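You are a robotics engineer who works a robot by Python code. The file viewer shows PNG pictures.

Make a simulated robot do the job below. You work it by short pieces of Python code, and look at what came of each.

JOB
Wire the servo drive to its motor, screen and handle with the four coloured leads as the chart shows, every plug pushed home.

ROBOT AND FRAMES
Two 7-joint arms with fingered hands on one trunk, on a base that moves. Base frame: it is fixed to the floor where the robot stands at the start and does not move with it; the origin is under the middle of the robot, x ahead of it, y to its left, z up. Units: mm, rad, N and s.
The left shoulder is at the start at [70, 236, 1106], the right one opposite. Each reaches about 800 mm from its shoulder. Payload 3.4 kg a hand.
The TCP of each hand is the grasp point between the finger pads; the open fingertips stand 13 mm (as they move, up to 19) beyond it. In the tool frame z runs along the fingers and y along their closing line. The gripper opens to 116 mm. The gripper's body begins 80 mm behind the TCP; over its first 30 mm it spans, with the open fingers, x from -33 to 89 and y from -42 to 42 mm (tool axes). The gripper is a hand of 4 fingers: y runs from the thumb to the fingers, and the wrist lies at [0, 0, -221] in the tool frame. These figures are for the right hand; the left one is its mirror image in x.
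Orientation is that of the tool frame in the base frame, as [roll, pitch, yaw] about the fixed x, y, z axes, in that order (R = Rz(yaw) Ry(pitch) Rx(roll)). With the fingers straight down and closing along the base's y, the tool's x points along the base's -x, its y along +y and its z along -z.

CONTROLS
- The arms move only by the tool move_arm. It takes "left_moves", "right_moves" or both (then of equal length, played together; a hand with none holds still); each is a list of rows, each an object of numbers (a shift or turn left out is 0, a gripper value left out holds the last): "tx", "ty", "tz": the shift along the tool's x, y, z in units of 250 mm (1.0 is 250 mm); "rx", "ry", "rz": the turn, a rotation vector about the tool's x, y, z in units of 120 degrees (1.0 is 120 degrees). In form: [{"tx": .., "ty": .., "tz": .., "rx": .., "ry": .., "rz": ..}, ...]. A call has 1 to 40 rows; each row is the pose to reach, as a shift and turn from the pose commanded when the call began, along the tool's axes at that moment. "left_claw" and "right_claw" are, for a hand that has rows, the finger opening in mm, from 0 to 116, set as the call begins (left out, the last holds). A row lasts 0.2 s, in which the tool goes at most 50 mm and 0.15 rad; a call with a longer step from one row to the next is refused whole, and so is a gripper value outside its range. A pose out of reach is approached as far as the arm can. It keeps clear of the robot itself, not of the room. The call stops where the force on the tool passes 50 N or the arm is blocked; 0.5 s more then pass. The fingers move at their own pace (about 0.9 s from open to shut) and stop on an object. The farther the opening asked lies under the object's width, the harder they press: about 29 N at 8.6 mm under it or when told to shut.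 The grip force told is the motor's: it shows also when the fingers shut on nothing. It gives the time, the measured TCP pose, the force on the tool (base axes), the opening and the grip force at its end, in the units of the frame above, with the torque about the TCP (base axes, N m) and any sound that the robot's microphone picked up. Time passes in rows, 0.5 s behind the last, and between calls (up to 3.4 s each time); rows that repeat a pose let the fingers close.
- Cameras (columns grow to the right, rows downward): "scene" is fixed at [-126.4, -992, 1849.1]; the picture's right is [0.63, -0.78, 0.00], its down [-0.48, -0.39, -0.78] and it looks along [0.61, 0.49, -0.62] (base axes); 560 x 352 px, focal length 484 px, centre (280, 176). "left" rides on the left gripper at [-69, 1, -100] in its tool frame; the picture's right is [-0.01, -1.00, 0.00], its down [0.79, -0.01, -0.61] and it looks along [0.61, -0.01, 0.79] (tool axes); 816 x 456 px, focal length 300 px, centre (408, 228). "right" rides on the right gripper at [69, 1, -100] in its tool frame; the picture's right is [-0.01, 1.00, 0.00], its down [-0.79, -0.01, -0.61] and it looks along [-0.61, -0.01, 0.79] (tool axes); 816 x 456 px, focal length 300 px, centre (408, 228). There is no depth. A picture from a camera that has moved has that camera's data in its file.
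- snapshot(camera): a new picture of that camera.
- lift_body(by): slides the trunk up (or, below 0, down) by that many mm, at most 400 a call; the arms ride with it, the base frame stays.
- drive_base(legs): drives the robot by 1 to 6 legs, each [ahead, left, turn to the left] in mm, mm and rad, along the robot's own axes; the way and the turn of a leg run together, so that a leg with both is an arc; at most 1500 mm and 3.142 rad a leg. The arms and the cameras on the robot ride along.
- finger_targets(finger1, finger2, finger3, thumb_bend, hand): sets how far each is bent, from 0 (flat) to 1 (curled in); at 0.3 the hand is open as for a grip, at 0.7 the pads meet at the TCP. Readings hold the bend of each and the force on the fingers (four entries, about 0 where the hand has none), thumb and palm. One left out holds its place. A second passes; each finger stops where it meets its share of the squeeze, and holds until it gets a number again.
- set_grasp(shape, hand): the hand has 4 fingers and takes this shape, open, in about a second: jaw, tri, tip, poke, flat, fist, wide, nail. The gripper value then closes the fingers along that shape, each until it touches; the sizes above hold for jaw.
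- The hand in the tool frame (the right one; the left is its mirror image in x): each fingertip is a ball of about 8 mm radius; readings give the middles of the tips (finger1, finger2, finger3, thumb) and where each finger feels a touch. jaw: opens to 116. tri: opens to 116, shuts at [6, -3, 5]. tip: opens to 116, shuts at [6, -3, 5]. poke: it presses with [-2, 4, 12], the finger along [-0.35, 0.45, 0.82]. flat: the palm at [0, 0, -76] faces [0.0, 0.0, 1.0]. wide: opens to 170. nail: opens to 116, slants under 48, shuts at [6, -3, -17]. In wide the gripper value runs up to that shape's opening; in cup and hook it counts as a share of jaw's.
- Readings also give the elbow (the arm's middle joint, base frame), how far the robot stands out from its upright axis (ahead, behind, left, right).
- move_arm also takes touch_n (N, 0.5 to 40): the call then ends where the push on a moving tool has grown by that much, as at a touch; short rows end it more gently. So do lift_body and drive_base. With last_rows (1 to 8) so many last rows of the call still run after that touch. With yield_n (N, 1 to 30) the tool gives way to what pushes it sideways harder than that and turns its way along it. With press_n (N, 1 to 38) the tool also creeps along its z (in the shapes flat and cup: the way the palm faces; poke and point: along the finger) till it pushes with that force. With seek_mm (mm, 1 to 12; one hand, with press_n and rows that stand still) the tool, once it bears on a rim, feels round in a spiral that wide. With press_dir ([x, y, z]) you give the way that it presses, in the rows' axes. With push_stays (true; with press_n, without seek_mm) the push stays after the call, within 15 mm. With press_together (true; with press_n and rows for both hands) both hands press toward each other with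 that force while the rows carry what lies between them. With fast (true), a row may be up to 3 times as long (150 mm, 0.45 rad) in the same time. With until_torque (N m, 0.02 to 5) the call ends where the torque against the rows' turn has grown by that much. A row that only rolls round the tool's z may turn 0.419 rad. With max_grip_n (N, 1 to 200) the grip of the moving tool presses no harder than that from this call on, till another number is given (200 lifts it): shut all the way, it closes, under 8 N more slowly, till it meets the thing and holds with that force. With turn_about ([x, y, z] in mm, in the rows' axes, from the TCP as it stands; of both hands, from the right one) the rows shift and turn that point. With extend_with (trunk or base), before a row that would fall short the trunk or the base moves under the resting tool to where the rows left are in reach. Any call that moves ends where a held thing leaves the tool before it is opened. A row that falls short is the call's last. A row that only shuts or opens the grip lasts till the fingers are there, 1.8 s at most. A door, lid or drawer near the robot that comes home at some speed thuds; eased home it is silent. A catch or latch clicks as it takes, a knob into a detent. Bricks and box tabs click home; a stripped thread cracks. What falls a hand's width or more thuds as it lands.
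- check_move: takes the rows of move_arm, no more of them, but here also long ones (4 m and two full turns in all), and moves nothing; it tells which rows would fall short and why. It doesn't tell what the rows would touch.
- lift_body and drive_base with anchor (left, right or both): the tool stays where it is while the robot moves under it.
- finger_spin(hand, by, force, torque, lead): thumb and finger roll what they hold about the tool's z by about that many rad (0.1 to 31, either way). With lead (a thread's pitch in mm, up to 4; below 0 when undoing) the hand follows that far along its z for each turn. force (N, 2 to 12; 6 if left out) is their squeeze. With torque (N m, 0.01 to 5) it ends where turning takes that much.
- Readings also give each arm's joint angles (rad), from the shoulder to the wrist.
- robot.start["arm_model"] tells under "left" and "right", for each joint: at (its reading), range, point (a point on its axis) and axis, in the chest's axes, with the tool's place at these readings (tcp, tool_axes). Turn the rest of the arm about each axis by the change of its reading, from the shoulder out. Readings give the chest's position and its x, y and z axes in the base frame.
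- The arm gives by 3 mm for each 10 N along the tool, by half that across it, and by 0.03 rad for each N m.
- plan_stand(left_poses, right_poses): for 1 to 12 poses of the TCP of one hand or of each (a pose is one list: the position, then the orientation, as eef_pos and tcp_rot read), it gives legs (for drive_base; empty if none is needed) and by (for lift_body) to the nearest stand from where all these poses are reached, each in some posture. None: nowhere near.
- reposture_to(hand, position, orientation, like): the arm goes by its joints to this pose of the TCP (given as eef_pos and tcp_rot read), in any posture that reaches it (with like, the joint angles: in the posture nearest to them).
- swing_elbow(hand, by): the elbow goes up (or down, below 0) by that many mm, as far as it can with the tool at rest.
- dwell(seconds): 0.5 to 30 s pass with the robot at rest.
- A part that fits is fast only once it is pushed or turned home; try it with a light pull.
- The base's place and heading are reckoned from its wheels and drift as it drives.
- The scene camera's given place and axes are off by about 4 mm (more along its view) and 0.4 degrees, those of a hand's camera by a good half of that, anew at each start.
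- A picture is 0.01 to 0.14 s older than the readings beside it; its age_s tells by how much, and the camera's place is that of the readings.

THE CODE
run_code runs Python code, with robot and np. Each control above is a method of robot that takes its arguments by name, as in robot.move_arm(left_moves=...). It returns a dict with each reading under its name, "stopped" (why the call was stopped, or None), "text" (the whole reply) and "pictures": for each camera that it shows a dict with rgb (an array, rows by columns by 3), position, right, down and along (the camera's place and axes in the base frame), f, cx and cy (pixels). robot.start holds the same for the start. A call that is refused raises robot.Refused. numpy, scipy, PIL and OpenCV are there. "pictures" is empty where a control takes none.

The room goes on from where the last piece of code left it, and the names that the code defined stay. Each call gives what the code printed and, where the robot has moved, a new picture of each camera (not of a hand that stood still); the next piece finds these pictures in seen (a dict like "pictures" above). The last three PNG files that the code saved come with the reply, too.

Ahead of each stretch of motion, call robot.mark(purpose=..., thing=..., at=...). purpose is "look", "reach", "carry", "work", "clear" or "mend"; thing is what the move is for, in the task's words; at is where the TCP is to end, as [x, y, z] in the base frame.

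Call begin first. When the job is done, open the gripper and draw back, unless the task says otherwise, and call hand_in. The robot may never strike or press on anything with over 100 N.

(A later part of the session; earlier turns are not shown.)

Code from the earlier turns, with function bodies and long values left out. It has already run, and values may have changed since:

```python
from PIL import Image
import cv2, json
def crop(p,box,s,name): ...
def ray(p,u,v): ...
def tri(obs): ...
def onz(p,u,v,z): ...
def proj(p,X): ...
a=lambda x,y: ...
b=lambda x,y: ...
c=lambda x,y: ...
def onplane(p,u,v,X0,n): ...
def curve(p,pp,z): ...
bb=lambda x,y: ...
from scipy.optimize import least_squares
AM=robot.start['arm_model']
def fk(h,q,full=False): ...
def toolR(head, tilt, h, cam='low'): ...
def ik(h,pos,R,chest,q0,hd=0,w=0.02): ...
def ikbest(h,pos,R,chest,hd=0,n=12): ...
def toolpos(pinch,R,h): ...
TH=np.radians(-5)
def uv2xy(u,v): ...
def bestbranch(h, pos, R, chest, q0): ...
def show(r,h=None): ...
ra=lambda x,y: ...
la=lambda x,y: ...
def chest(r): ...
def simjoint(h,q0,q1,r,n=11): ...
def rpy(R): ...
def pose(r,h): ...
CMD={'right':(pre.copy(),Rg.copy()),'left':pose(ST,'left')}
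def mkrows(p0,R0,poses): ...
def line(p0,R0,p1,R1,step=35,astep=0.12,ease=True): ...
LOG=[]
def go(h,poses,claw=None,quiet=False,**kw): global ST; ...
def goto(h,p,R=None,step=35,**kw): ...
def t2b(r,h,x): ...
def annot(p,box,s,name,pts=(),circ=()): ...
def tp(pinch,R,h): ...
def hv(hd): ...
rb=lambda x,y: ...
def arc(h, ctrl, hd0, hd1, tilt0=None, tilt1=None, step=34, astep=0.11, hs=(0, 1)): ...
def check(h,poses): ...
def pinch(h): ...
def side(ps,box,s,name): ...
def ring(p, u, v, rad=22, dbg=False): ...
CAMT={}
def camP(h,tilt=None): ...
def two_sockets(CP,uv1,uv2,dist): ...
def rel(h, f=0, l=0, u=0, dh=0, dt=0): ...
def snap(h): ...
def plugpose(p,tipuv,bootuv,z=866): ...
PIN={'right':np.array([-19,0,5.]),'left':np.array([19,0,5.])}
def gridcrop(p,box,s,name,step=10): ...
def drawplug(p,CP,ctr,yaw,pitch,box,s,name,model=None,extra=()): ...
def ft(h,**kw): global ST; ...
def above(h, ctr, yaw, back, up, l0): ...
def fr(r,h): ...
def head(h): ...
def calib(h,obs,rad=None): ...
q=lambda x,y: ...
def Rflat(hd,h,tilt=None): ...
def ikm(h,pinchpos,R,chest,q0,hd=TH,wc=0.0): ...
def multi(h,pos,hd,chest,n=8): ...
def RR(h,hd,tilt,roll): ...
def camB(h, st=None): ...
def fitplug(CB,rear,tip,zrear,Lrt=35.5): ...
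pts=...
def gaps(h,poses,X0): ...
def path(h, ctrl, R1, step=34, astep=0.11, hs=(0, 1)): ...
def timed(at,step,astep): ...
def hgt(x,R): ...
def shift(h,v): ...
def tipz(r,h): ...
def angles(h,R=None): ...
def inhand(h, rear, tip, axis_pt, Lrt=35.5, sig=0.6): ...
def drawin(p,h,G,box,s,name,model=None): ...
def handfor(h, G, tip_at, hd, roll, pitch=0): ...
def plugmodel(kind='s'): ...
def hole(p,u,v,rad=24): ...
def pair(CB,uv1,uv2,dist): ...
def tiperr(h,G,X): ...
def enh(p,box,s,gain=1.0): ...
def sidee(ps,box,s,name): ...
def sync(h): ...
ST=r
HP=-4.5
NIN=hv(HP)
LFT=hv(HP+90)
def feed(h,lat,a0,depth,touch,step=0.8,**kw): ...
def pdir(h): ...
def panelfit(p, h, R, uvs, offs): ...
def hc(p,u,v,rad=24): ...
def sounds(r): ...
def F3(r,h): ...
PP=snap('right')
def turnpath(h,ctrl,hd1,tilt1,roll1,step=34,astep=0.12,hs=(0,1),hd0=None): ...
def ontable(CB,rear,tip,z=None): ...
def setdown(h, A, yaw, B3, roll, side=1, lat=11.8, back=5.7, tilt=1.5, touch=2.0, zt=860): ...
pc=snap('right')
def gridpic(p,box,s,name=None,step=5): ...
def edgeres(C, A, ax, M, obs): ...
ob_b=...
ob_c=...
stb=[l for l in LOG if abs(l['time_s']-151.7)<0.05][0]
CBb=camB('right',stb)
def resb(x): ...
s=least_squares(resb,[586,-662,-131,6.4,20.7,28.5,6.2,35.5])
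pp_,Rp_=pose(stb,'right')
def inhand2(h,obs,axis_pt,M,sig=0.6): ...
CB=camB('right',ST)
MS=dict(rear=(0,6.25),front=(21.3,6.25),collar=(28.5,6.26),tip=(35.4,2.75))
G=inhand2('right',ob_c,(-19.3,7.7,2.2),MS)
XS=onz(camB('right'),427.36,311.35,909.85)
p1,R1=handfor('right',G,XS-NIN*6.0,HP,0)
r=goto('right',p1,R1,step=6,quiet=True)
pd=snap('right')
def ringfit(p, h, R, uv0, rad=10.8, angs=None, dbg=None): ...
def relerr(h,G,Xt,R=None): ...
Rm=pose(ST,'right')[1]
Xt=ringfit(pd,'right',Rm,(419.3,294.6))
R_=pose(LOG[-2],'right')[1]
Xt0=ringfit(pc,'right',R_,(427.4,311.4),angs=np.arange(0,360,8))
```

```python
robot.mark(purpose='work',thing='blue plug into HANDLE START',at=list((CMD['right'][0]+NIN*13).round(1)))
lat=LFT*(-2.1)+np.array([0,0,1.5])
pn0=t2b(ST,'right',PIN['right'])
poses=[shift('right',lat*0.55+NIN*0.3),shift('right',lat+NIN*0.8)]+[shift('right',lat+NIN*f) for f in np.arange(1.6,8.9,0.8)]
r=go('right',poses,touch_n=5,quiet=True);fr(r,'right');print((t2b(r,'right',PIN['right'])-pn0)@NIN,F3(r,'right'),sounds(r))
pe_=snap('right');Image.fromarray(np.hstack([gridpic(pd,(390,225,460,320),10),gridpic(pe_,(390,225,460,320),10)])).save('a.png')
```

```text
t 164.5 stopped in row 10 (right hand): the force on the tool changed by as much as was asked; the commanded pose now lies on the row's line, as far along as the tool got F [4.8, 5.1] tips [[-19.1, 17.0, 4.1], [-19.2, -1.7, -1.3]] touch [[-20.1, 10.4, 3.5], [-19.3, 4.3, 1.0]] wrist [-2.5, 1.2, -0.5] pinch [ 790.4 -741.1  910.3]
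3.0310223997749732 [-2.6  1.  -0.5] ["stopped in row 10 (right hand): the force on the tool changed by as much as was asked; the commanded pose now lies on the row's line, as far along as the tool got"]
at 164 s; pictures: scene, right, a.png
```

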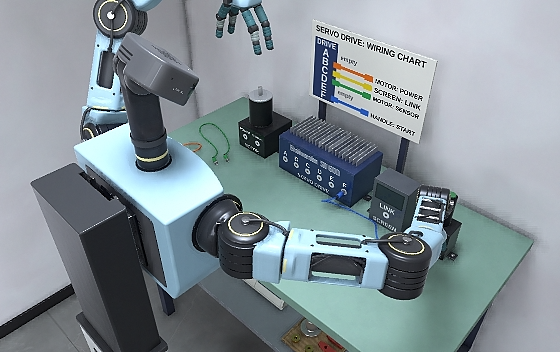

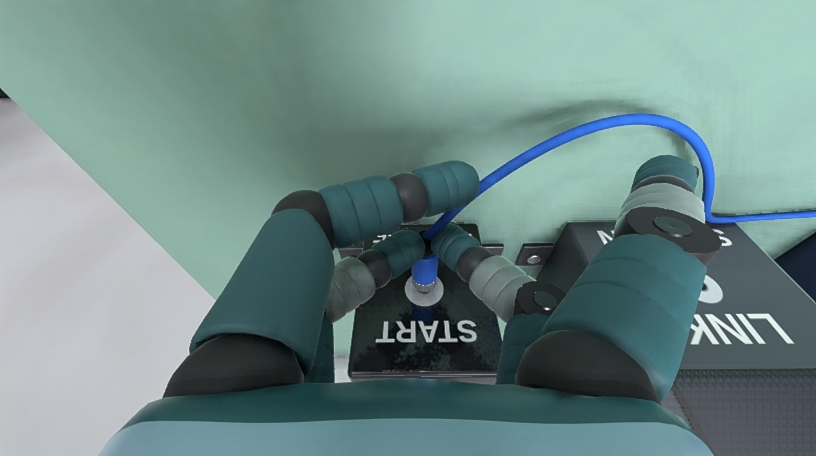

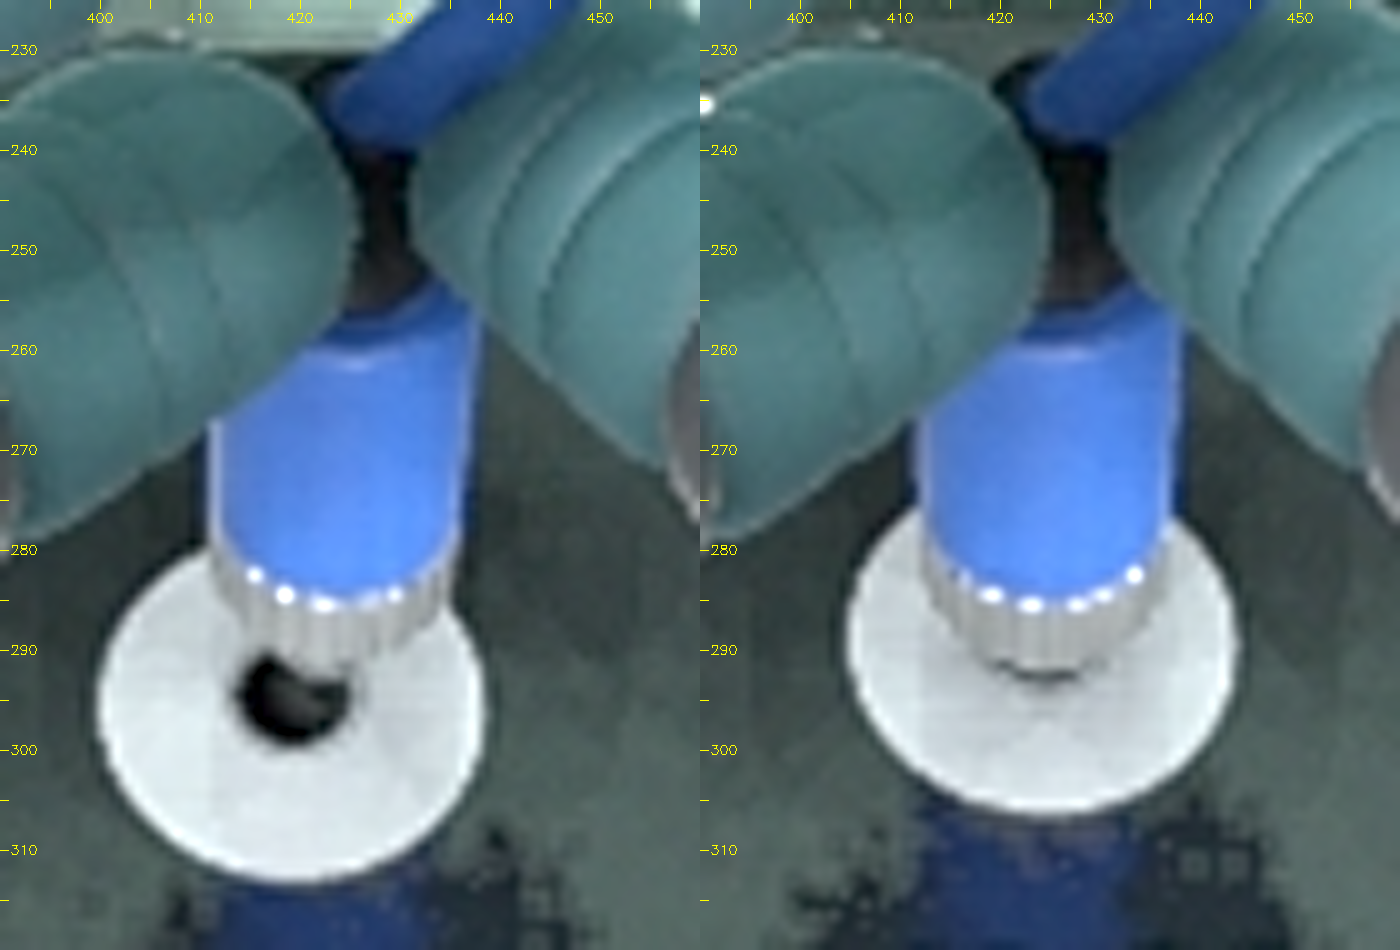

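```python
Rm=pose(ST,'right')[1]
Xt=ringfit(pe_,'right',Rm,(424.3,288.3));d=relerr('right',G,Xt,Rm)
r=feed('right',LFT*0.4,0,9,8,step=0.8);print(F3(r,'right'))
pf=snap('right');Image.fromarray(np.hstack([gridpic(pe_,(390,225,460,320),10),gridpic(pf,(390,225,460,320),10)])).save('a.png')
```

```text
ring n 28 rms 0.06 centre px [424.2 288.6] tool [-58.    8.1  10.2]
hole - tipball: ahead 1.0 left 0.6 up -0.3  plug heading -4.5 pitch -0.5
t 167.0 stopped in row 10 (right hand): the force on the tool changed by as much as was asked; the commanded pose now lies on the row's line, as far along as the tool got F [6.0, 5.2] tips [[-19.0, 16.7, 2.1], [-19.2, -1.7, -1.3]] touch [[-19.5, 10.8, 4.2], [-18.6, 4.3, 2.1]] wrist [-3.9, 0.7, 0.9] pinch [ 793.3 -740.   909.6]
advance 2.8 of 8.8 []
[-3.9  0.4  0.9]
at 167 s; pictures: scene, right, a.png
```

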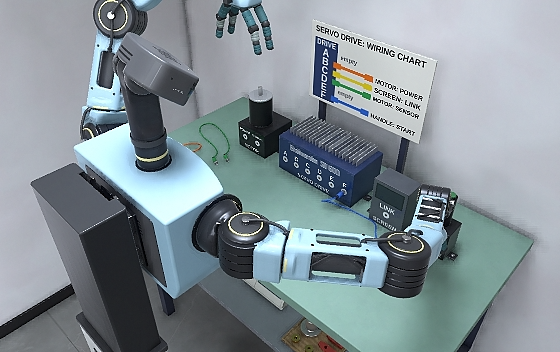

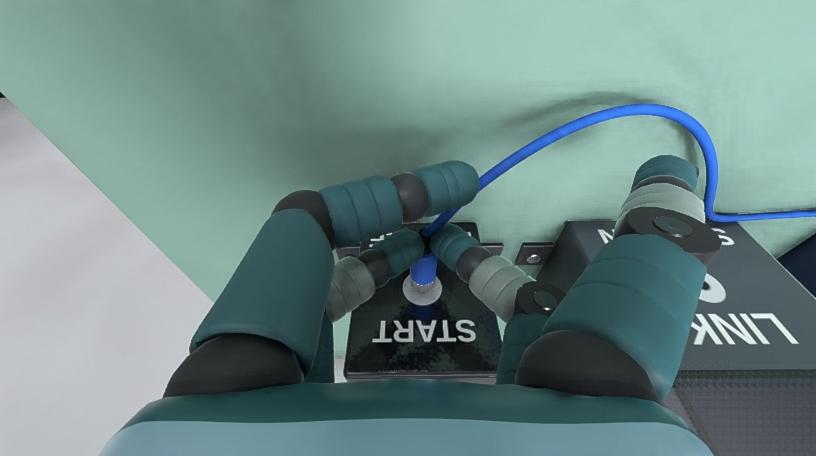

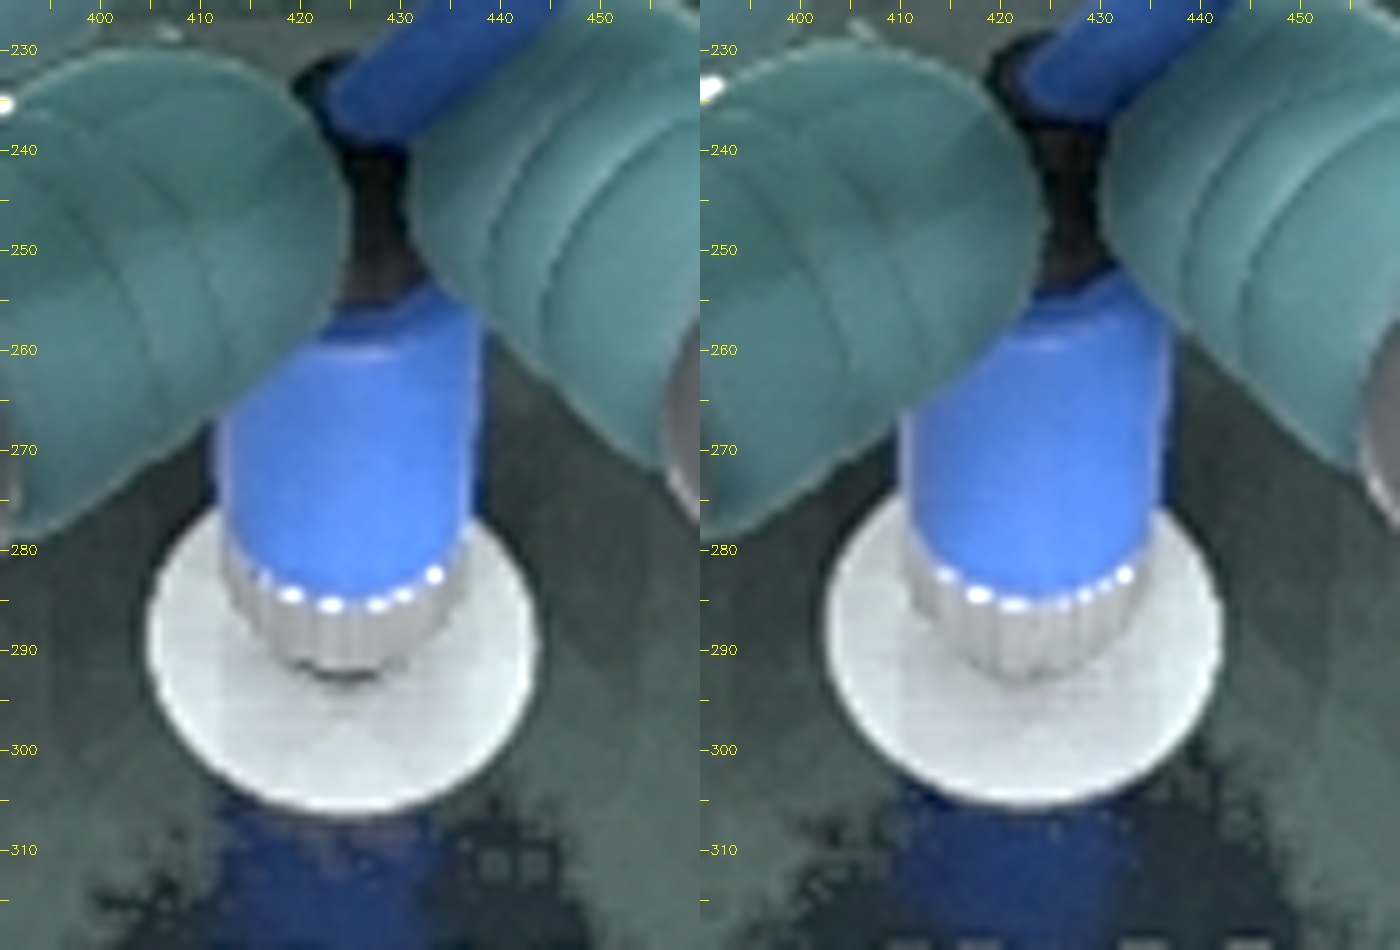

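```python
ob_f={k:np.array(v) for k,v in dict(rear=[(421,258.2),(425,258.0),(432,255.8),(436,253)],front=[(412.0,279),(414.7,282.2),(418,284),(422.5,285),(429,284),(432.5,281.8),(434.3,279)],collar=[(412.3,286.5),(416,290),(429,290.7),(433,287.5)],side=[(410.3,268),(410.6,276),(437.2,258),(436,272)]).items()}
Rm=pose(ST,'right')[1]
Xt=ringfit(pf,'right',Rm,(422.5,287.3))
for z in (2,3): G2=inhand2('right',ob_f,(-19.1,7.3,z),MS);d=relerr('right',G2,Xt,Rm)
print(angles('right',Rm))
```

```text
ring n 28 rms 0.05 centre px [422.3 287.5] tool [-55.3   7.    8.6]
shoulder ahead 1.5 dy 0.6 dz 9.3 pinch [-19.1   6.7   1.6] tip [-55.5   7.1   7.6] max res 0.23
hole - tipball: ahead 0.0 left -0.1 up -1.0  plug heading -4.0 pitch 1.4
shoulder ahead 2.5 dy 0.5 dz 8.9 pinch [-19.1   6.8   2.5] tip [-56.5   7.1   8.4] max res 0.25
hole - tipball: ahead -1.2 left -0.1 up -0.5  plug heading -4.2 pitch 1.8
(np.float64(-4.636847949701672), np.float64(10.657082190369866), np.float64(0.2022934391229472))
at 167 s; pictures: none, as the robot has not moved
```

```python
r=feed('right',np.array([0,0,0.8]),0,22,15,step=1.0);print(F3(r,'right'),sounds(r))
pg=snap('right');Image.fromarray(np.hstack([gridpic(pf,(390,225,460,320),10),gridpic(pg,(390,225,460,320),10)])).save('a.png')
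```

```text
t 170.0 stopped in row 13 (right hand): the force on the tool changed by as much as was asked; the commanded pose now lies on the row's line, as far along as the tool got F [9.2, 6.6] tips [[-19.0, 16.7, 2.1], [-19.2, -1.7, -1.3]] touch [[-20.4, 12.0, 3.7], [-19.8, 3.0, 0.8]] wrist [-8.5, 0.6, 1.4] pinch [ 798.9 -740.1  911.2]
advance 5.7 of 22.0 ['heard: snap']
[-8.5 -0.1  1.4] ['heard: snap', "stopped in row 13 (right hand): the force on the tool changed by as much as was asked; the commanded pose now lies on the row's line, as far along as the tool got"]
at 170 s; pictures: scene, right, a.png
```

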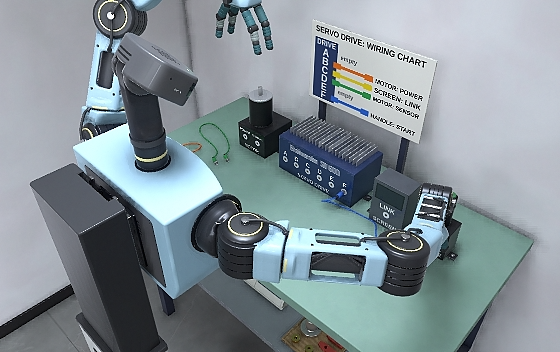

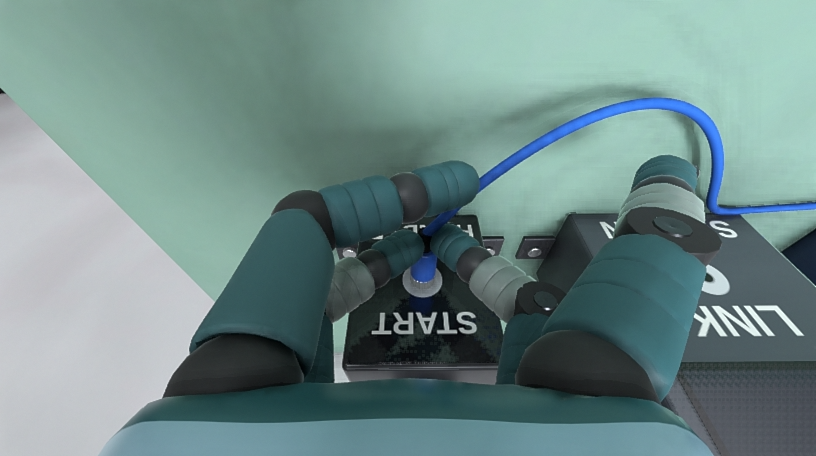

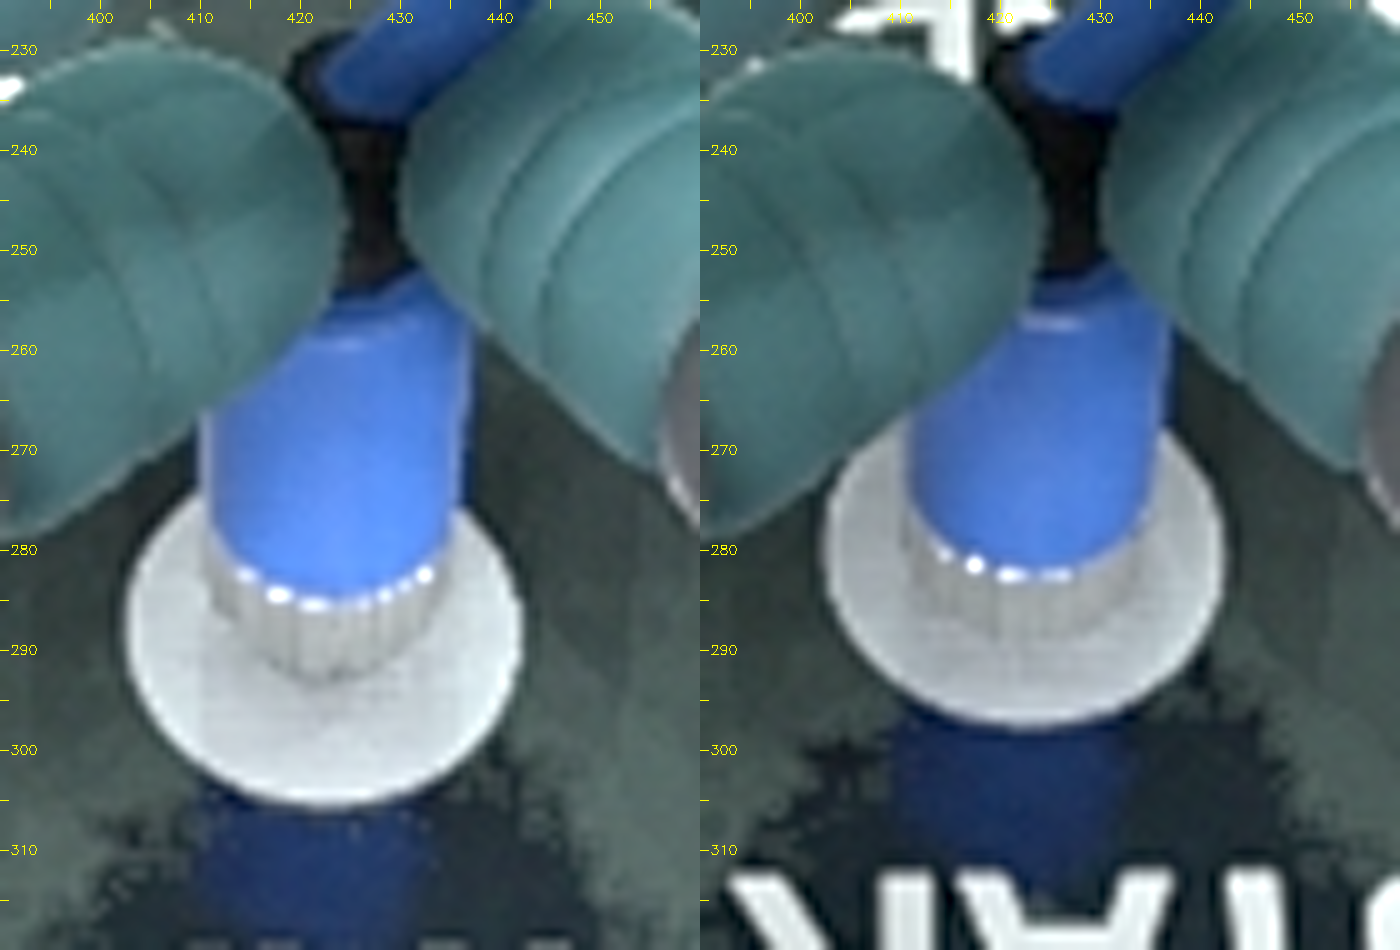

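```python
Rm=pose(ST,'right')[1]
Xt=ringfit(pg,'right',Rm,(422.4,279.5))
ob_g={k:np.array(v) for k,v in dict(rear=[(422,256),(425,256.2),(432,254.3)],front=[(412.0,276.5),(414.5,279.8),(417.7,281.2),(422.5,282.2),(426,282),(432,279),(434,276)],side=[(410.3,268),(410.5,273),(437.0,258),(436,268)]).items()}
G2=inhand2('right',ob_g,(-19.1,7.3,2.5),MS);d=relerr('right',G2,Xt,Rm)
pn0=t2b(ST,'right',PIN['right'])
r=go('right',[shift('right',-NIN*f) for f in (1.5,3,4.3,5.4,6.3)],quiet=True);fr(r,'right');print(F3(r,'right'),(t2b(r,'right',PIN['right'])-pn0)@NIN,sounds(r))
ph=snap('right');Image.fromarray(np.hstack([gridpic(pg,(390,225,460,320),10),gridpic(ph,(390,225,460,320),10)])).save('a.png')
```

```text
ring n 25 rms 0.04 centre px [422.4 279.6] tool [-50.2   6.9   9.6]
shoulder ahead 0.7 dy -0.5 dz 10.1 pinch [-19.1   7.    2.4] tip [-54.6   6.7   8.7] max res 0.17
hole - tipball: ahead -4.2 left 0.3 up -1.7  plug heading -4.9 pitch 0.8
t 171.2 None F [4.9, 4.1] tips [[-19.0, 16.7, 2.1], [-19.2, -1.7, -1.3]] touch [[-20.6, 11.3, 4.1], [-18.6, 3.8, 2.0]] wrist [2.9, 1.1, 0.2] pinch [ 797.1 -740.8  911.6]
[2.8 1.3 0.2] -1.8162806612949693 []
at 171 s; pictures: scene, a.png
```

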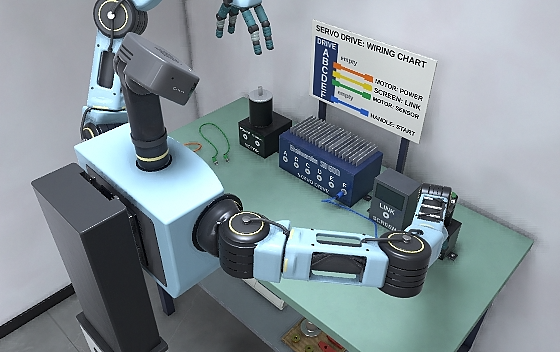

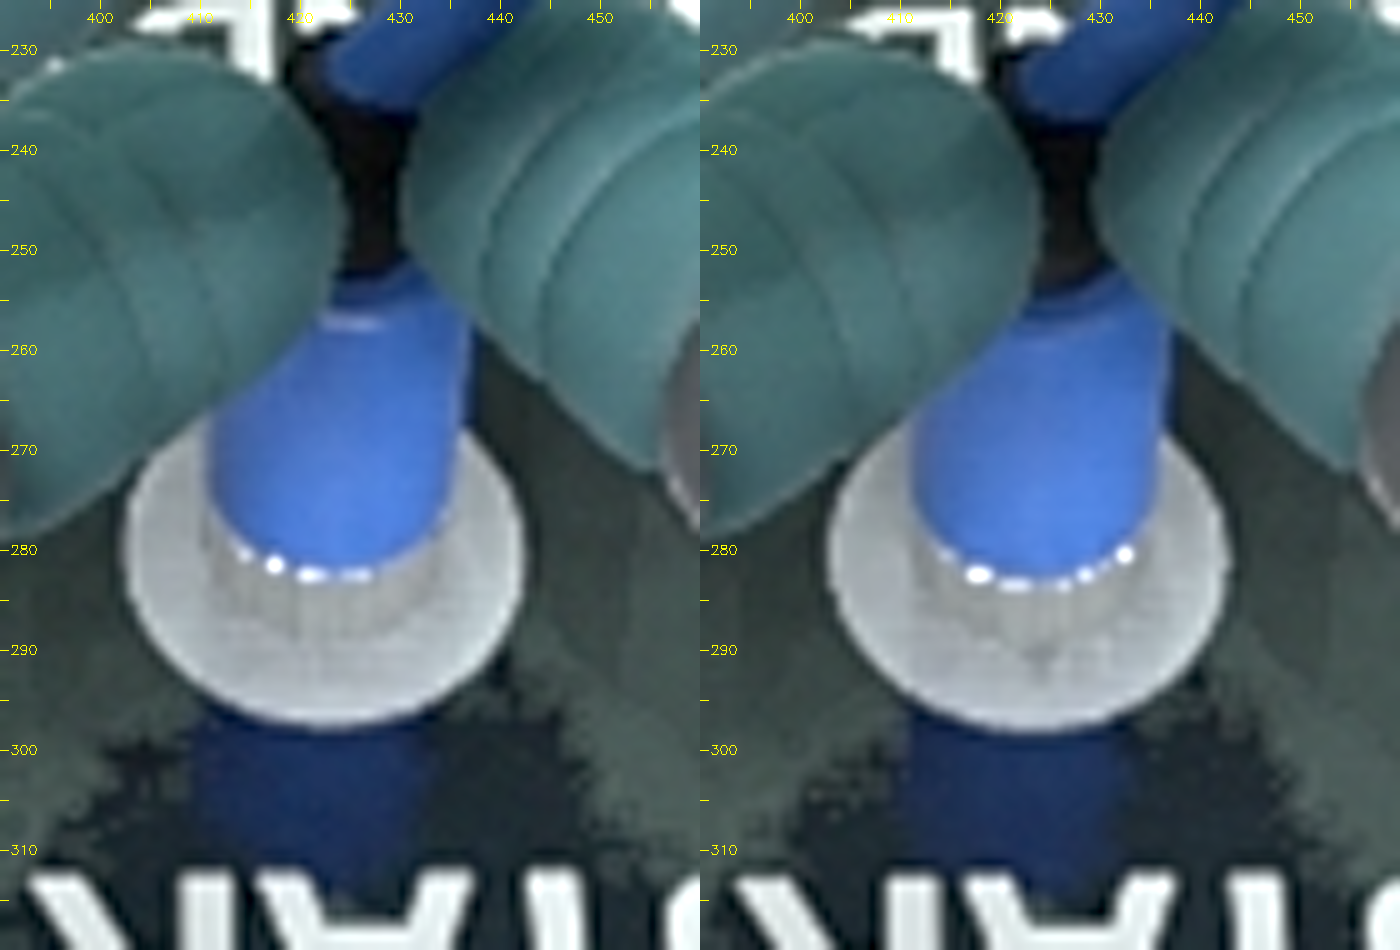

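```python
L=[(k,np.round(v['position'])) for k,v in list(globals().items()) if isinstance(v,dict) and 'rgb' in v and 'position' in v and v['rgb'].shape[1]==816]
print([(k,list(p)) for k,p in L if 690<p[0]<760 and -480<p[1]<-400])
for l in LOG:
    if 130<l['time_s']<142: print(l['time_s'],l['right_eef_pos'],l['right_wrist_force'],sounds(l))
```

```text
[('Pk', [np.float64(715.0), np.float64(-432.0), np.float64(1014.0)]), ('Pl', [np.float64(729.0), np.float64(-430.0), np.float64(1009.0)]), ('Pm', [np.float64(729.0), np.float64(-430.0), np.float64(1009.0)]), ('Pn', [np.float64(729.0), np.float64(-430.0), np.float64(1009.0)]), ('Po', [np.float64(703.0), np.float64(-428.0), np.float64(958.0)]), ('Pp', [np.float64(701.0), np.float64(-424.0), np.float64(940.0)]), ('Pq', [np.float64(709.0), np.float64(-427.0), np.float64(951.0)]), ('Pr', [np.float64(708.0), np.float64(-428.0), np.float64(951.0)]), ('Ps', [np.float64(709.0), np.float64(-427.0), np.float64(954.0)]), ('Pt', [np.float64(709.0), np.float64(-428.0), np.float64(954.0)]), ('Pu', [np.float64(703.0), np.float64(-433.0), np.float64(947.0)]), ('Pv', [np.float64(704.0), np.float64(-432.0), np.float64(947.0)]), ('Pw', [np.float64(696.0), np.float64(-433.0), np.float64(965.0)]), ('Px', [np.float64(720.0), np.float64(-452.0), np.float64(1007.0)]), ('Py', [np.float64(730.0), np.float64(-450.0), np.float64(1009.0)]), ('Pz', [np.float64(730.0), np.float64(-450.0), np.float64(1009.0)]), ('PA', [np.float64(730.0), np.float64(-450.0), np.float64(1009.0)]), ('PB', [np.float64(717.0), np.float64(-454.0), np.float64(1010.0)]), ('PC', [np.float64(730.0), np.float64(-454.0), np.float64(1009.0)]), ('PD', [np.float64(736.0), np.float64(-454.0), np.float64(1008.0)]), ('PE', [np.float64(742.0), np.float64(-453.0), np.float64(1009.0)]), ('PF',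 [np.float64(743.0), np.float64(-452.0), np.float64(1014.0)]), ('p_', [np.float64(728.0), np.float64(-449.0), np.float64(1008.0)]), ('PG', [np.float64(744.0), np.float64(-452.0), np.float64(1014.0)]), ('PH', [np.float64(744.0), np.float64(-452.0), np.float64(1013.0)]), ('PI', [np.float64(744.0), np.float64(-451.0), np.float64(1014.0)]), ('PJ', [np.float64(742.0), np.float64(-451.0), np.float64(1014.0)]), ('PK', [np.float64(717.0), np.float64(-455.0), np.float64(1011.0)]), ('PL', [np.float64(721.0), np.float64(-450.0), np.float64(1007.0)]), ('PM', [np.float64(722.0), np.float64(-450.0), np.float64(1007.0)]), ('PN', [np.float64(727.0), np.float64(-448.0), np.float64(1009.0)]), ('PO', [np.float64(726.0), np.float64(-447.0), np.float64(1006.0)]), ('PP', [np.float64(724.0), np.float64(-449.0), np.float64(1007.0)])]
132.2 [792.8, -454.2, 910.7] [-0.2, 0.4, -0.6] []
135.7 [796.7, -451.9, 908.7] [-9.4, 0.4, 0.5] []
136.4 [796.2, -451.0, 910.4] [-11.8, 0.3, 0.4] []
137.7 [800.6, -453.2, 909.5] [-9.6, -0.2, 0.5] ['heard: snap']
138.4 [801.1, -452.7, 910.0] [-13.0, -1.1, 2.8] []
139.1 [801.7, -452.2, 909.9] [-19.0, -0.3, 1.2] []
140.2 [799.7, -451.9, 909.7] [-5.2, -0.5, 1.2] []
141.1 [799.2, -451.2, 909.7] [3.9, 0.2, 0.7] []
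at 171 s; pictures: none, as the robot has not moved
```

```python
Image.fromarray(np.hstack([gridpic(PP,(395,235,470,335),9),gridpic(pg,(385,215,460,315),9)])).save('a.png')
l=[l for l in LOG if abs(l['time_s']-139.1)<0.05][0];print(angles('right',pose(l,'right')[1]))
```

```text
(np.float64(-1.1770437681456276), np.float64(1.7761714161319107), np.float64(0.0912084856517056))
at 171 s; pictures: a.png
```

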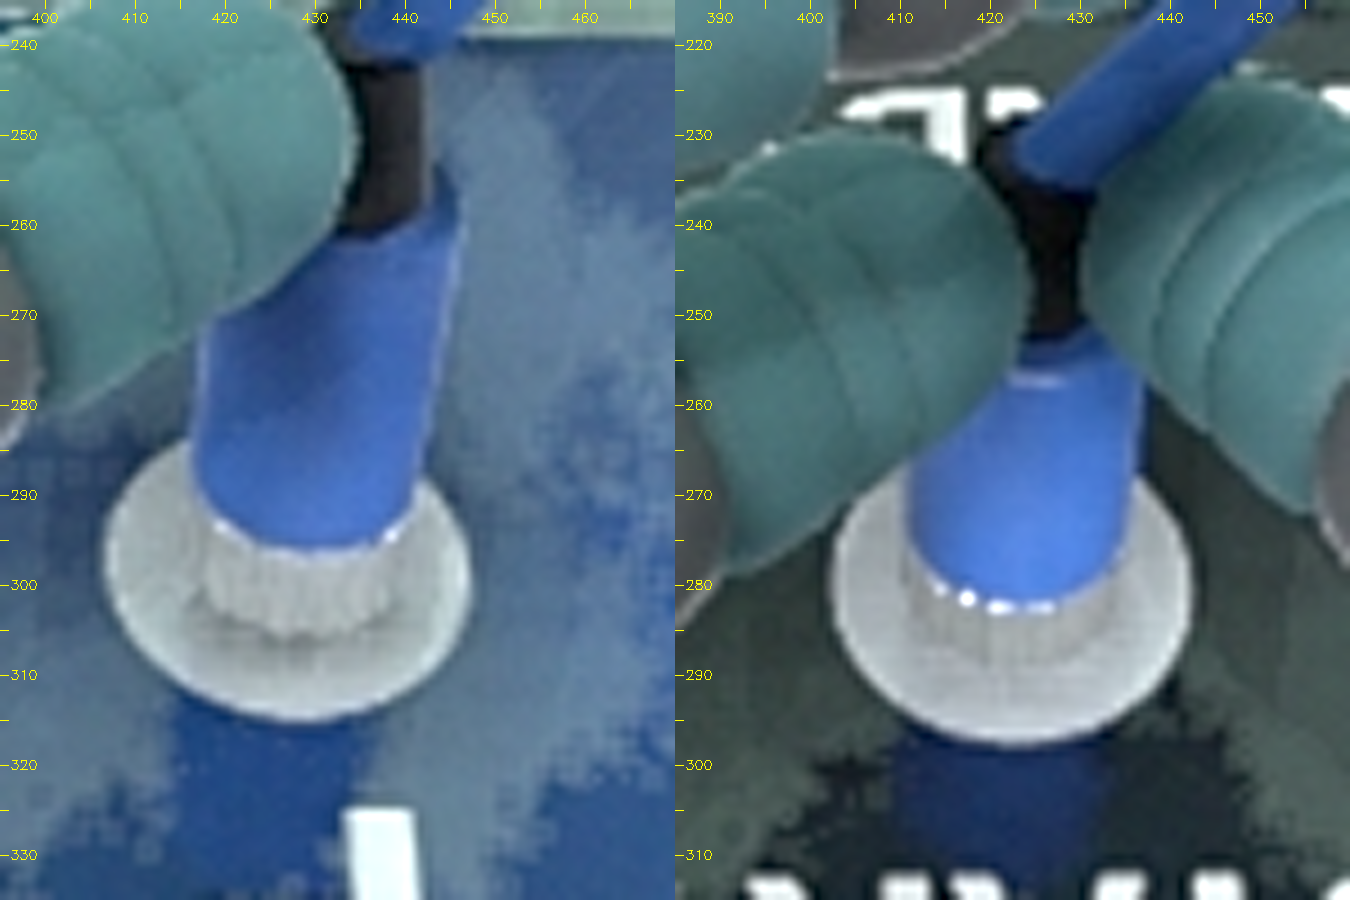

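```python
def standoff(p,h,R,uv0,obs,M,rad=10.8):
    Xt=ringfit(p,h,R,uv0,rad=rad);nt=R.T@NIN;lt=R.T@LFT;ut=R.T@np.array([0,0,1.])
    def res(x):
        ax=nt+x[1]*lt+x[2]*ut;ax/=np.linalg.norm(ax)
        return np.r_[edgeres(CAMT[h],Xt-ax*x[0]+lt*x[3],ax,M,obs)/0.2,x[1]/0.05,x[2]/0.05,x[3]/0.3]
    s=least_squares(res,[M['collar'][0],0,0,0]);print('rear face from ring %.1f yaw %.1f pitch %.1f'%(s.x[0],*np.degrees(s.x[1:3])),'front from ring %.1f'%(s.x[0]-M['front'][0]),'max res %.2f'%(np.abs(s.fun).max()*.2));return s.x
l=[l for l in LOG if abs(l['time_s']-141.1)<0.05][0]
ob_P=dict(front=[(417.5,289.5),(419.5,293),(424,295.7),(429,296.3),(434,295.8),(438.5,294),(440.3,291)],side=[(417.3,273),(416.5,283),(446,258),(444.2,272),(442.2,284)])
standoff(PP,'right',pose(l,'right')[1],(427,298),ob_P,MS)
standoff(pg,'right',pose(LOG[-2],'right')[1],(422.4,279.6),ob_g,MS)
standoff(pf,'right',pose(LOG[-3],'right')[1],(422.4,287.5),ob_f,MS)
for nm in ('PL','PM','PN','PO','PP'): print(nm,globals()[nm].get('age_s'),globals()[nm]['position'])
Image.fromarray(np.hstack([gridpic(globals()[n],(400,255,455,325),7) for n in ('PL','PM','PN','PO','PP')])).save('a.png')
```

```text
ring n 11 rms 0.03 centre px [427.4 297.2] tool [-52.9   9.2  -0. ]
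rear face from ring 29.9 yaw 0.6 pitch 0.1 front from ring 8.6 max res 0.15
ring n 25 rms 0.05 centre px [422.4 279.6] tool [-50.2   7.    9.7]
rear face from ring 28.3 yaw -0.8 pitch 1.7 front from ring 7.0 max res 0.29
ring n 28 rms 0.04 centre px [422.3 287.5] tool [-55.4   7.    8.7]
rear face from ring 33.6 yaw 0.2 pitch 1.9 front from ring 12.3 max res 0.26
PL 0.024 [ 721.1 -450.  1007. ]
PM 0.02 [ 721.9 -449.6 1006.9]
PN 0.039 [ 727.4 -448.3 1008.6]
PO 0.036 [ 725.7 -447.2 1006.3]
PP 0.032 [ 723.6 -448.7 1006.7]
at 171 s; pictures: a.png
```

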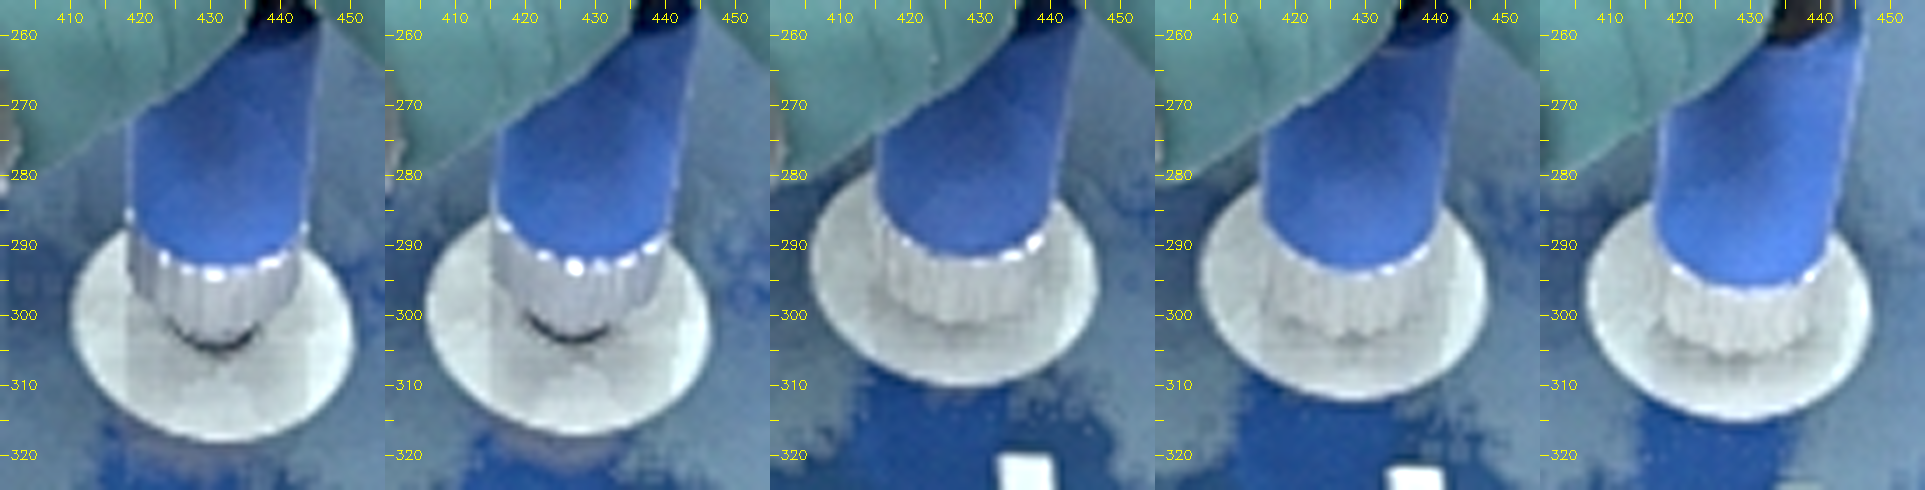

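```python
print(np.array(AM['right']['range']).round(2).tolist(),ST['right_joint angles'],ST['chest position'],TH)
PIN['right']=np.array([-19.3,9.0,2.0])
SK=dict(F=np.array([854,-444.5,910.]));
for i,n in enumerate('EDCBA'): SK[n]=SK['F']+LFT*48.6*(i+1)
SK['LINK']=SK['F']-LFT*151.2-NIN*1.1;SK['SENSOR']=np.array([890,-69,910.]);SK['POWER']=np.array([895,-8,910.])
def keyposes(h,sd):
    K={}
    for n,(x,y,hd) in dict(Y1=(603,-119,-95),Y2=(645,-121,-95),G1=(770,24,-115),G2=(807,6,-115),O1=(635,250,148),O2=(620,212,148)).items():
        K[n]=(np.array([x,y,866.])-hv(hd)*16,RR(h,hd,1.5,24.5*sd))
    for n in ('C','LINK','SENSOR','D','POWER','B'): K[n]=(SK[n]-NIN*22,RR(h,HP,9,0))
    return K
K=keyposes('right',1);qn=np.array(ST['right_joint angles'])
def best(h,pp,R,chest,q0s):
    o=[ikm(h,pp,R,chest,q) for q in q0s];o.sort(key=lambda x:(x[1]>1.5,-x[2]));return o[0]
q0s=[qn,qn+[0,0,0,0,0,0,1.5],qn+[0,0,0,0,0,0,-1.5],qn+[0,0,0,0,0,0,3]]
for v in (-100,-30,40,110,180,250):
    xy=uv2xy(278,v);ch=np.r_[xy,1223]
    print('v',v,xy.round(),{n:(round(b[2],2) if b[1]<1.5 else 'X%.0f'%b[1]) for n,(pp,R) in K.items() for b in [best('right',pp,R,ch,q0s)]})
```

```text
[[-1.15, 2.97], [-0.4, 2.57], [-2.57, 2.57], [0.03, 2.51], [-2.86, 2.86], [-2.01, 2.01], [-3.0, 3.0]] [1.503, 0.998, -1.765, 1.377, 1.508, -1.133, -1.18] [249.0, -328.1, 1221.5] -0.08726646259971647
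v -100 [ 268. -124.] {'Y1': 0.4, 'Y2': 0.43, 'G1': 'X81', 'G2': 'X82', 'O1': 'X278', 'O2': 'X238', 'C': 0.68, 'LINK': 0.73, 'SENSOR': 'X8', 'D': 0.69, 'POWER': 'X49', 'B': 0.67}
v -30 [274. -54.] {'Y1': 0.39, 'Y2': 0.48, 'G1': 'X19', 'G2': 'X22', 'O1': 'X212', 'O2': 'X173', 'C': 0.69, 'LINK': 0.73, 'SENSOR': 0.35, 'D': 0.7, 'POWER': 'X2', 'B': 0.68}
v 40 [280.  16.] {'Y1': 0.2, 'Y2': 0.31, 'G1': 0.23, 'G2': 0.22, 'O1': 'X147', 'O2': 'X109', 'C': 0.71, 'LINK': 'X2', 'SENSOR': 0.61, 'D': 0.72, 'POWER': 0.39, 'B': 0.69}
v 110 [287.  85.] {'Y1': 0.06, 'Y2': 0.17, 'G1': 0.49, 'G2': 0.5, 'O1': 'X85', 'O2': 'X46', 'C': 0.72, 'LINK': 'X44', 'SENSOR': 0.68, 'D': 0.73, 'POWER': 0.64, 'B': 0.71}
v 180 [293. 155.] {'Y1': 'X5', 'Y2': 0.11, 'G1': 0.55, 'G2': 0.6, 'O1': 'X23', 'O2': 0.07, 'C': 0.73, 'LINK': 'X91', 'SENSOR': 0.69, 'D': 0.74, 'POWER': 0.68, 'B': 0.72}
v 250 [299. 225.] {'Y1': 'X4', 'Y2': 0.11, 'G1': 0.57, 'G2': 0.62, 'O1': 0.09, 'O2': 0.17, 'C': 0.74, 'LINK': 'X143', 'SENSOR': 0.7, 'D': 0.68, 'POWER': 0.69, 'B': 0.73}
at 171 s; pictures: none, as the robot has not moved
```

```python
print(np.array(AM['left']['range']).round(2).tolist())
for sd in (1,-1):
    K=keyposes('right',sd)
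    for v in (120,180,240):
        for z in (1223,1150):
            ch=np.r_[uv2xy(278,v),z]
            print('R',sd,v,z,{n:((round(b[2],2),b[0].round(1).tolist()) if b[1]<1.5 else 'X%.0f'%b[1]) for n in ('O1','O2') for b in [best('right',*K[n],ch,q0s)]})
PIN['left']=np.array([19.3,9,2.])
ql=np.array(ST['left_joint angles']);qls=[ql+[0,0,0,0,0,0,d] for d in (0,1.5,-1.5,3)]+[np.array([1.5,1.0,-1.77,1.4,-1.5,1.1,d]) for d in (-2,0,2)]
for sd in (1,-1):
    K=keyposes('left',sd)
    for v in (-220,-160,-100):
        ch=np.r_[uv2xy(278,v),1223]
        print('L',sd,v,{n:((round(b[2],2),b[0][5:].round(1).tolist()) if b[1]<1.5 else 'X%.0f'%b[1]) for n in ('G1','G2','SENSOR','D','O1','O2','POWER','B') for b in [best('left',*K[n],ch,qls)]})
```

```text
[[-1.15, 2.97], [-0.4, 2.57], [-2.57, 2.57], [0.03, 2.51], [-2.86, 2.86], [-2.01, 2.01], [-3.0, 3.0]]
R 1 120 1223 {'O1': 'X76', 'O2': 'X37'}
R 1 120 1150 {'O1': 'X69', 'O2': 'X30'}
R 1 180 1223 {'O1': 'X23', 'O2': (0.07, [1.3, -0.3, -1.8, 1.0, 1.5, -1.7, -2.9])}
R 1 180 1150 {'O1': 'X14', 'O2': (0.11, [1.5, -0.3, -1.8, 1.1, 1.8, -1.8, -2.8])}
R 1 240 1223 {'O1': (0.08, [1.3, -0.3, -1.8, 1.0, 1.6, -1.7, -2.9]), 'O2': (0.16, [1.4, -0.1, -1.9, 1.3, 1.6, -1.6, -2.8])}
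R 1 240 1150 {'O1': (0.13, [1.5, -0.2, -1.8, 1.2, 1.8, -1.7, -2.9]), 'O2': (0.2, [1.6, -0.1, -1.9, 1.4, 1.8, -1.7, -2.8])}
R -1 120 1223 {'O1': (0.39, [1.3, -0.0, -1.8, 1.6, 1.1, -1.0, -2.5]), 'O2': (0.52, [1.4, 0.1, -1.9, 1.8, 1.0, -1.0, -2.4])}
R -1 120 1150 {'O1': (0.41, [1.5, 0.0, -1.7, 1.7, 1.2, -1.0, -2.5]), 'O2': (0.54, [1.5, 0.1, -1.8, 1.9, 1.2, -1.0, -2.4])}
R -1 180 1223 {'O1': (0.56, [1.4, 0.2, -1.9, 1.8, 1.1, -0.9, -2.4]), 'O2': (0.56, [1.4, 0.3, -1.9, 2.0, 1.0, -0.9, -2.4])}
R -1 180 1150 {'O1': (0.56, [1.6, 0.2, -1.8, 1.9, 1.2, -1.0, -2.4]), 'O2': (0.45, [1.6, 0.4, -1.8, 2.1, 1.2, -1.0, -2.4])}
R -1 240 1223 {'O1': (0.54, [1.4, 0.4, -1.9, 2.0, 1.0, -0.9, -2.5]), 'O2': (0.41, [1.4, 0.5, -2.0, 2.1, 1.0, -0.9, -2.5])}
R -1 240 1150 {'O1': (0.44, [1.6, 0.4, -1.8, 2.1, 1.2, -1.0, -2.5]), 'O2': (0.3, [1.6, 0.6, -1.9, 2.2, 1.2, -1.0, -2.5])}
L 1 -220 {'G1': (0.74, [0.8, 0.2]), 'G2': (0.89, [0.9, 0.2]), 'SENSOR': (0.72, [1.3, 2.3]), 'D': (0.3, [1.3, 2.5]), 'O1': (0.52, [1.5, -2.3]), 'O2': (0.59, [1.4, -2.2]), 'POWER': (0.74, [1.3, 2.1]), 'B': (0.46, [1.4, 2.5])}
L 1 -160 {'G1': (0.66, [0.9, 0.4]), 'G2': (0.82, [0.9, 0.4]), 'SENSOR': (0.62, [1.3, 2.4]), 'D': 'X99', 'O1': (0.6, [1.4, -2.1]), 'O2': (0.66, [1.4, -2.0]), 'POWER': (0.72, [1.3, 2.3]), 'B': (0.44, [1.4, 2.6])}
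L 1 -100 {'G1': (0.62, [0.9, 0.6]), 'G2': (0.79, [0.9, 0.6]), 'SENSOR': (0.53, [1.3, 2.5]), 'D': 'X49', 'O1': (0.66, [1.3, -1.9]), 'O2': (0.71, [1.3, -1.8]), 'POWER': (0.62, [1.3, 2.4]), 'B': (0.19, [1.3, 2.5])}
L -1 -220 {'G1': (0.38, [1.6, -0.1]), 'G2': 'X11', 'SENSOR': (0.72, [1.3, 2.3]), 'D': (0.3, [1.3, 2.5]), 'O1': (0.47, [1.1, -1.3]), 'O2': (0.35, [1.2, -1.2]), 'POWER': (0.74, [1.3, 2.1]), 'B': (0.46, [1.4, 2.5])}
L -1 -160 {'G1': (0.38, [1.6, 0.0]), 'G2': 'X7', 'SENSOR': (0.62, [1.3, 2.4]), 'D': 'X99', 'O1': (0.35, [1.3, -1.2]), 'O2': (0.26, [1.4, -1.1]), 'POWER': (0.72, [1.3, 2.3]), 'B': (0.44, [1.4, 2.6])}
L -1 -100 {'G1': (0.38, [1.6, 0.1]), 'G2': 'X10', 'SENSOR': (0.53, [1.3, 2.5]), 'D': 'X49', 'O1': (0.28, [1.4, -1.0]), 'O2': (0.22, [1.5, -0.9]), 'POWER': (0.62, [1.3, 2.4]), 'B': (0.19, [1.3, 2.5])}
at 171 s; pictures: none, as the robot has not moved
```

```python
robot.mark(purpose='clear',thing='blue plug in HANDLE START',at=[775,-740,950])
r=ft('right',finger2=0.5)
sync('right')
ps=pinch('right');print(ps,angles('right'))
DRV=uv2xy(0,245)
pe=np.array([604.4-DRV[0]-8,-103-DRV[1],945])
poses=[shift('right',-LFT*1.5+[0,0,1]),shift('right',-LFT*2.5+[0,0,5]-NIN*0.7),shift('right',-LFT*3+[0,0,13]-NIN*1.5),shift('right',-LFT*3+[0,0,26]-NIN*4)]
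save=CMD['right'];CMD['right']=poses[-1];p_=pinch('right')
poses+=turnpath('right',[p_+[-20,0,45],np.array([610,-640,975]),pe],-95,1.5,24.5,hs=(0.25,1))
CMD['right']=save
check('right',poses);print(gaps('right',poses,SK['LINK']))
print([round(min((p+R@np.array(x))[2]-rad-860 for x,rad in pts.values())) for p,R in poses])
pi_=snap('right');gridpic(pi_,(385,215,490,315),8,'a.png')
```

```text
t 172.0 bend [0.05, 0.51, 0.74, 0.9] F [0.0, 0.7] tips [[-18.8, 36.2, 4.1], [-19.2, -1.7, -0.9]] touch [None, [-18.9, 5.2, 2.7]] wrist [-0.9, -0.7, 0.2] None
[ 795.21122001 -740.25543074  912.56022053] (np.float64(-4.796588712701566), np.float64(11.000902854076232), np.float64(0.2583043255329092))
24 every row is in reach
right fingertips at the last pose, as now bent (base frame): [[646.0, -314.0, 983.0], [600.0, -348.0, 951.0], [564.0, -345.0, 940.0], [579.0, -308.0, 956.0]]
[26, 27, 27, 30, 42, 59, 72, 80, 89, 98, 109, 122, 135, 150, 161, 169, 176, 183, 189, 195, 199, 203, 207, 209]
[43, 47, 55, 68, 81, 89, 93, 96, 99, 101, 103, 104, 104, 104, 103, 101, 99, 96, 93, 90, 88, 85, 83, 81]
at 172 s; pictures: scene, a.png
```

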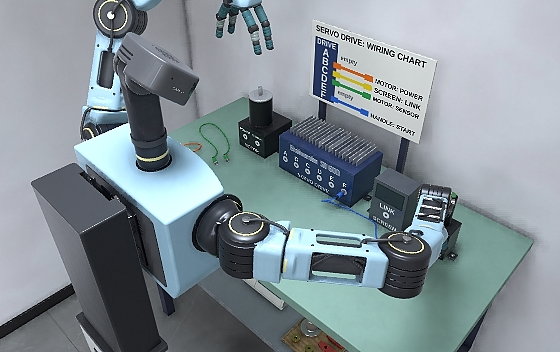

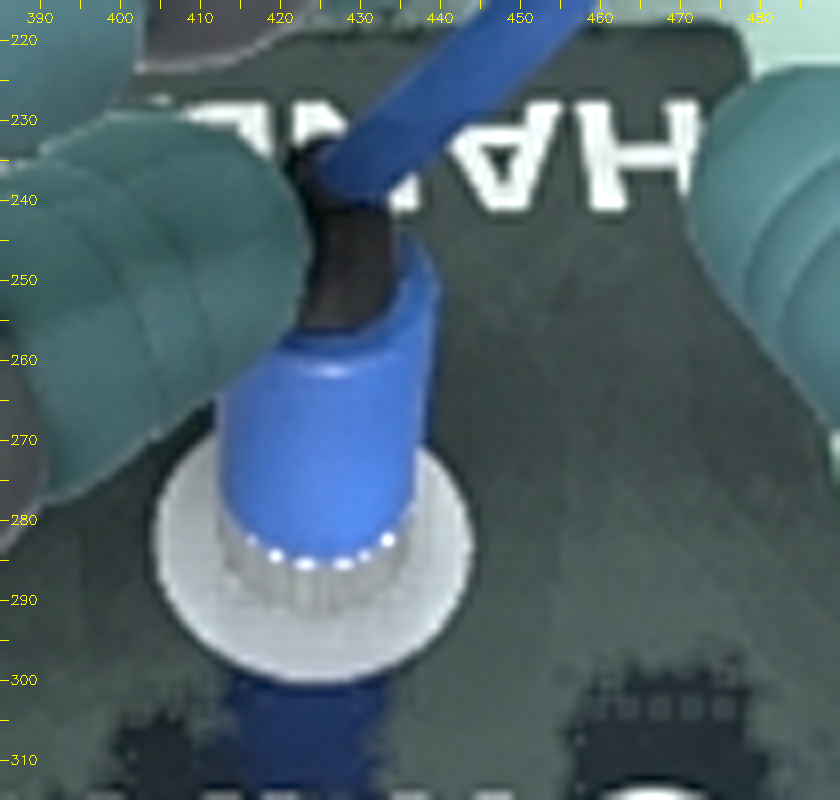

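```python
poses=[shift('right',-LFT*3+[0,0,1]),shift('right',-LFT*6+[0,0,5]-NIN*0.7),shift('right',-LFT*7+[0,0,13]-NIN*1.5),shift('right',-LFT*7+[0,0,26]-NIN*4)]
save=CMD['right'];CMD['right']=poses[-1];p_=pinch('right')
poses+=turnpath('right',[p_+[-20,0,45],np.array([610,-640,975]),pe],-95,1.5,24.5,hs=(0.25,1))
CMD['right']=save
robot.mark(purpose='clear',thing='blue plug in HANDLE START',at=list(poses[-1][0].round(1)))
r=go('right',poses,quiet=True);fr(r,'right');print(sounds(r),r['right_joint angles'],r['right_bend'])
```

```text
t 178.2 None F [0.1, 0.0] tips [[-19.0, 38.4, 4.4], [-19.2, -1.2, -1.2]] touch [0, 0] wrist [0.1, 0.3, -0.9] pinch [ 575.6 -347.1  941.9]
[] [1.346, 0.154, -1.723, 2.161, 0.901, -1.749, 1.993] [0.05, 0.5, 0.74, 0.9]
at 178 s; pictures: scene, right
```

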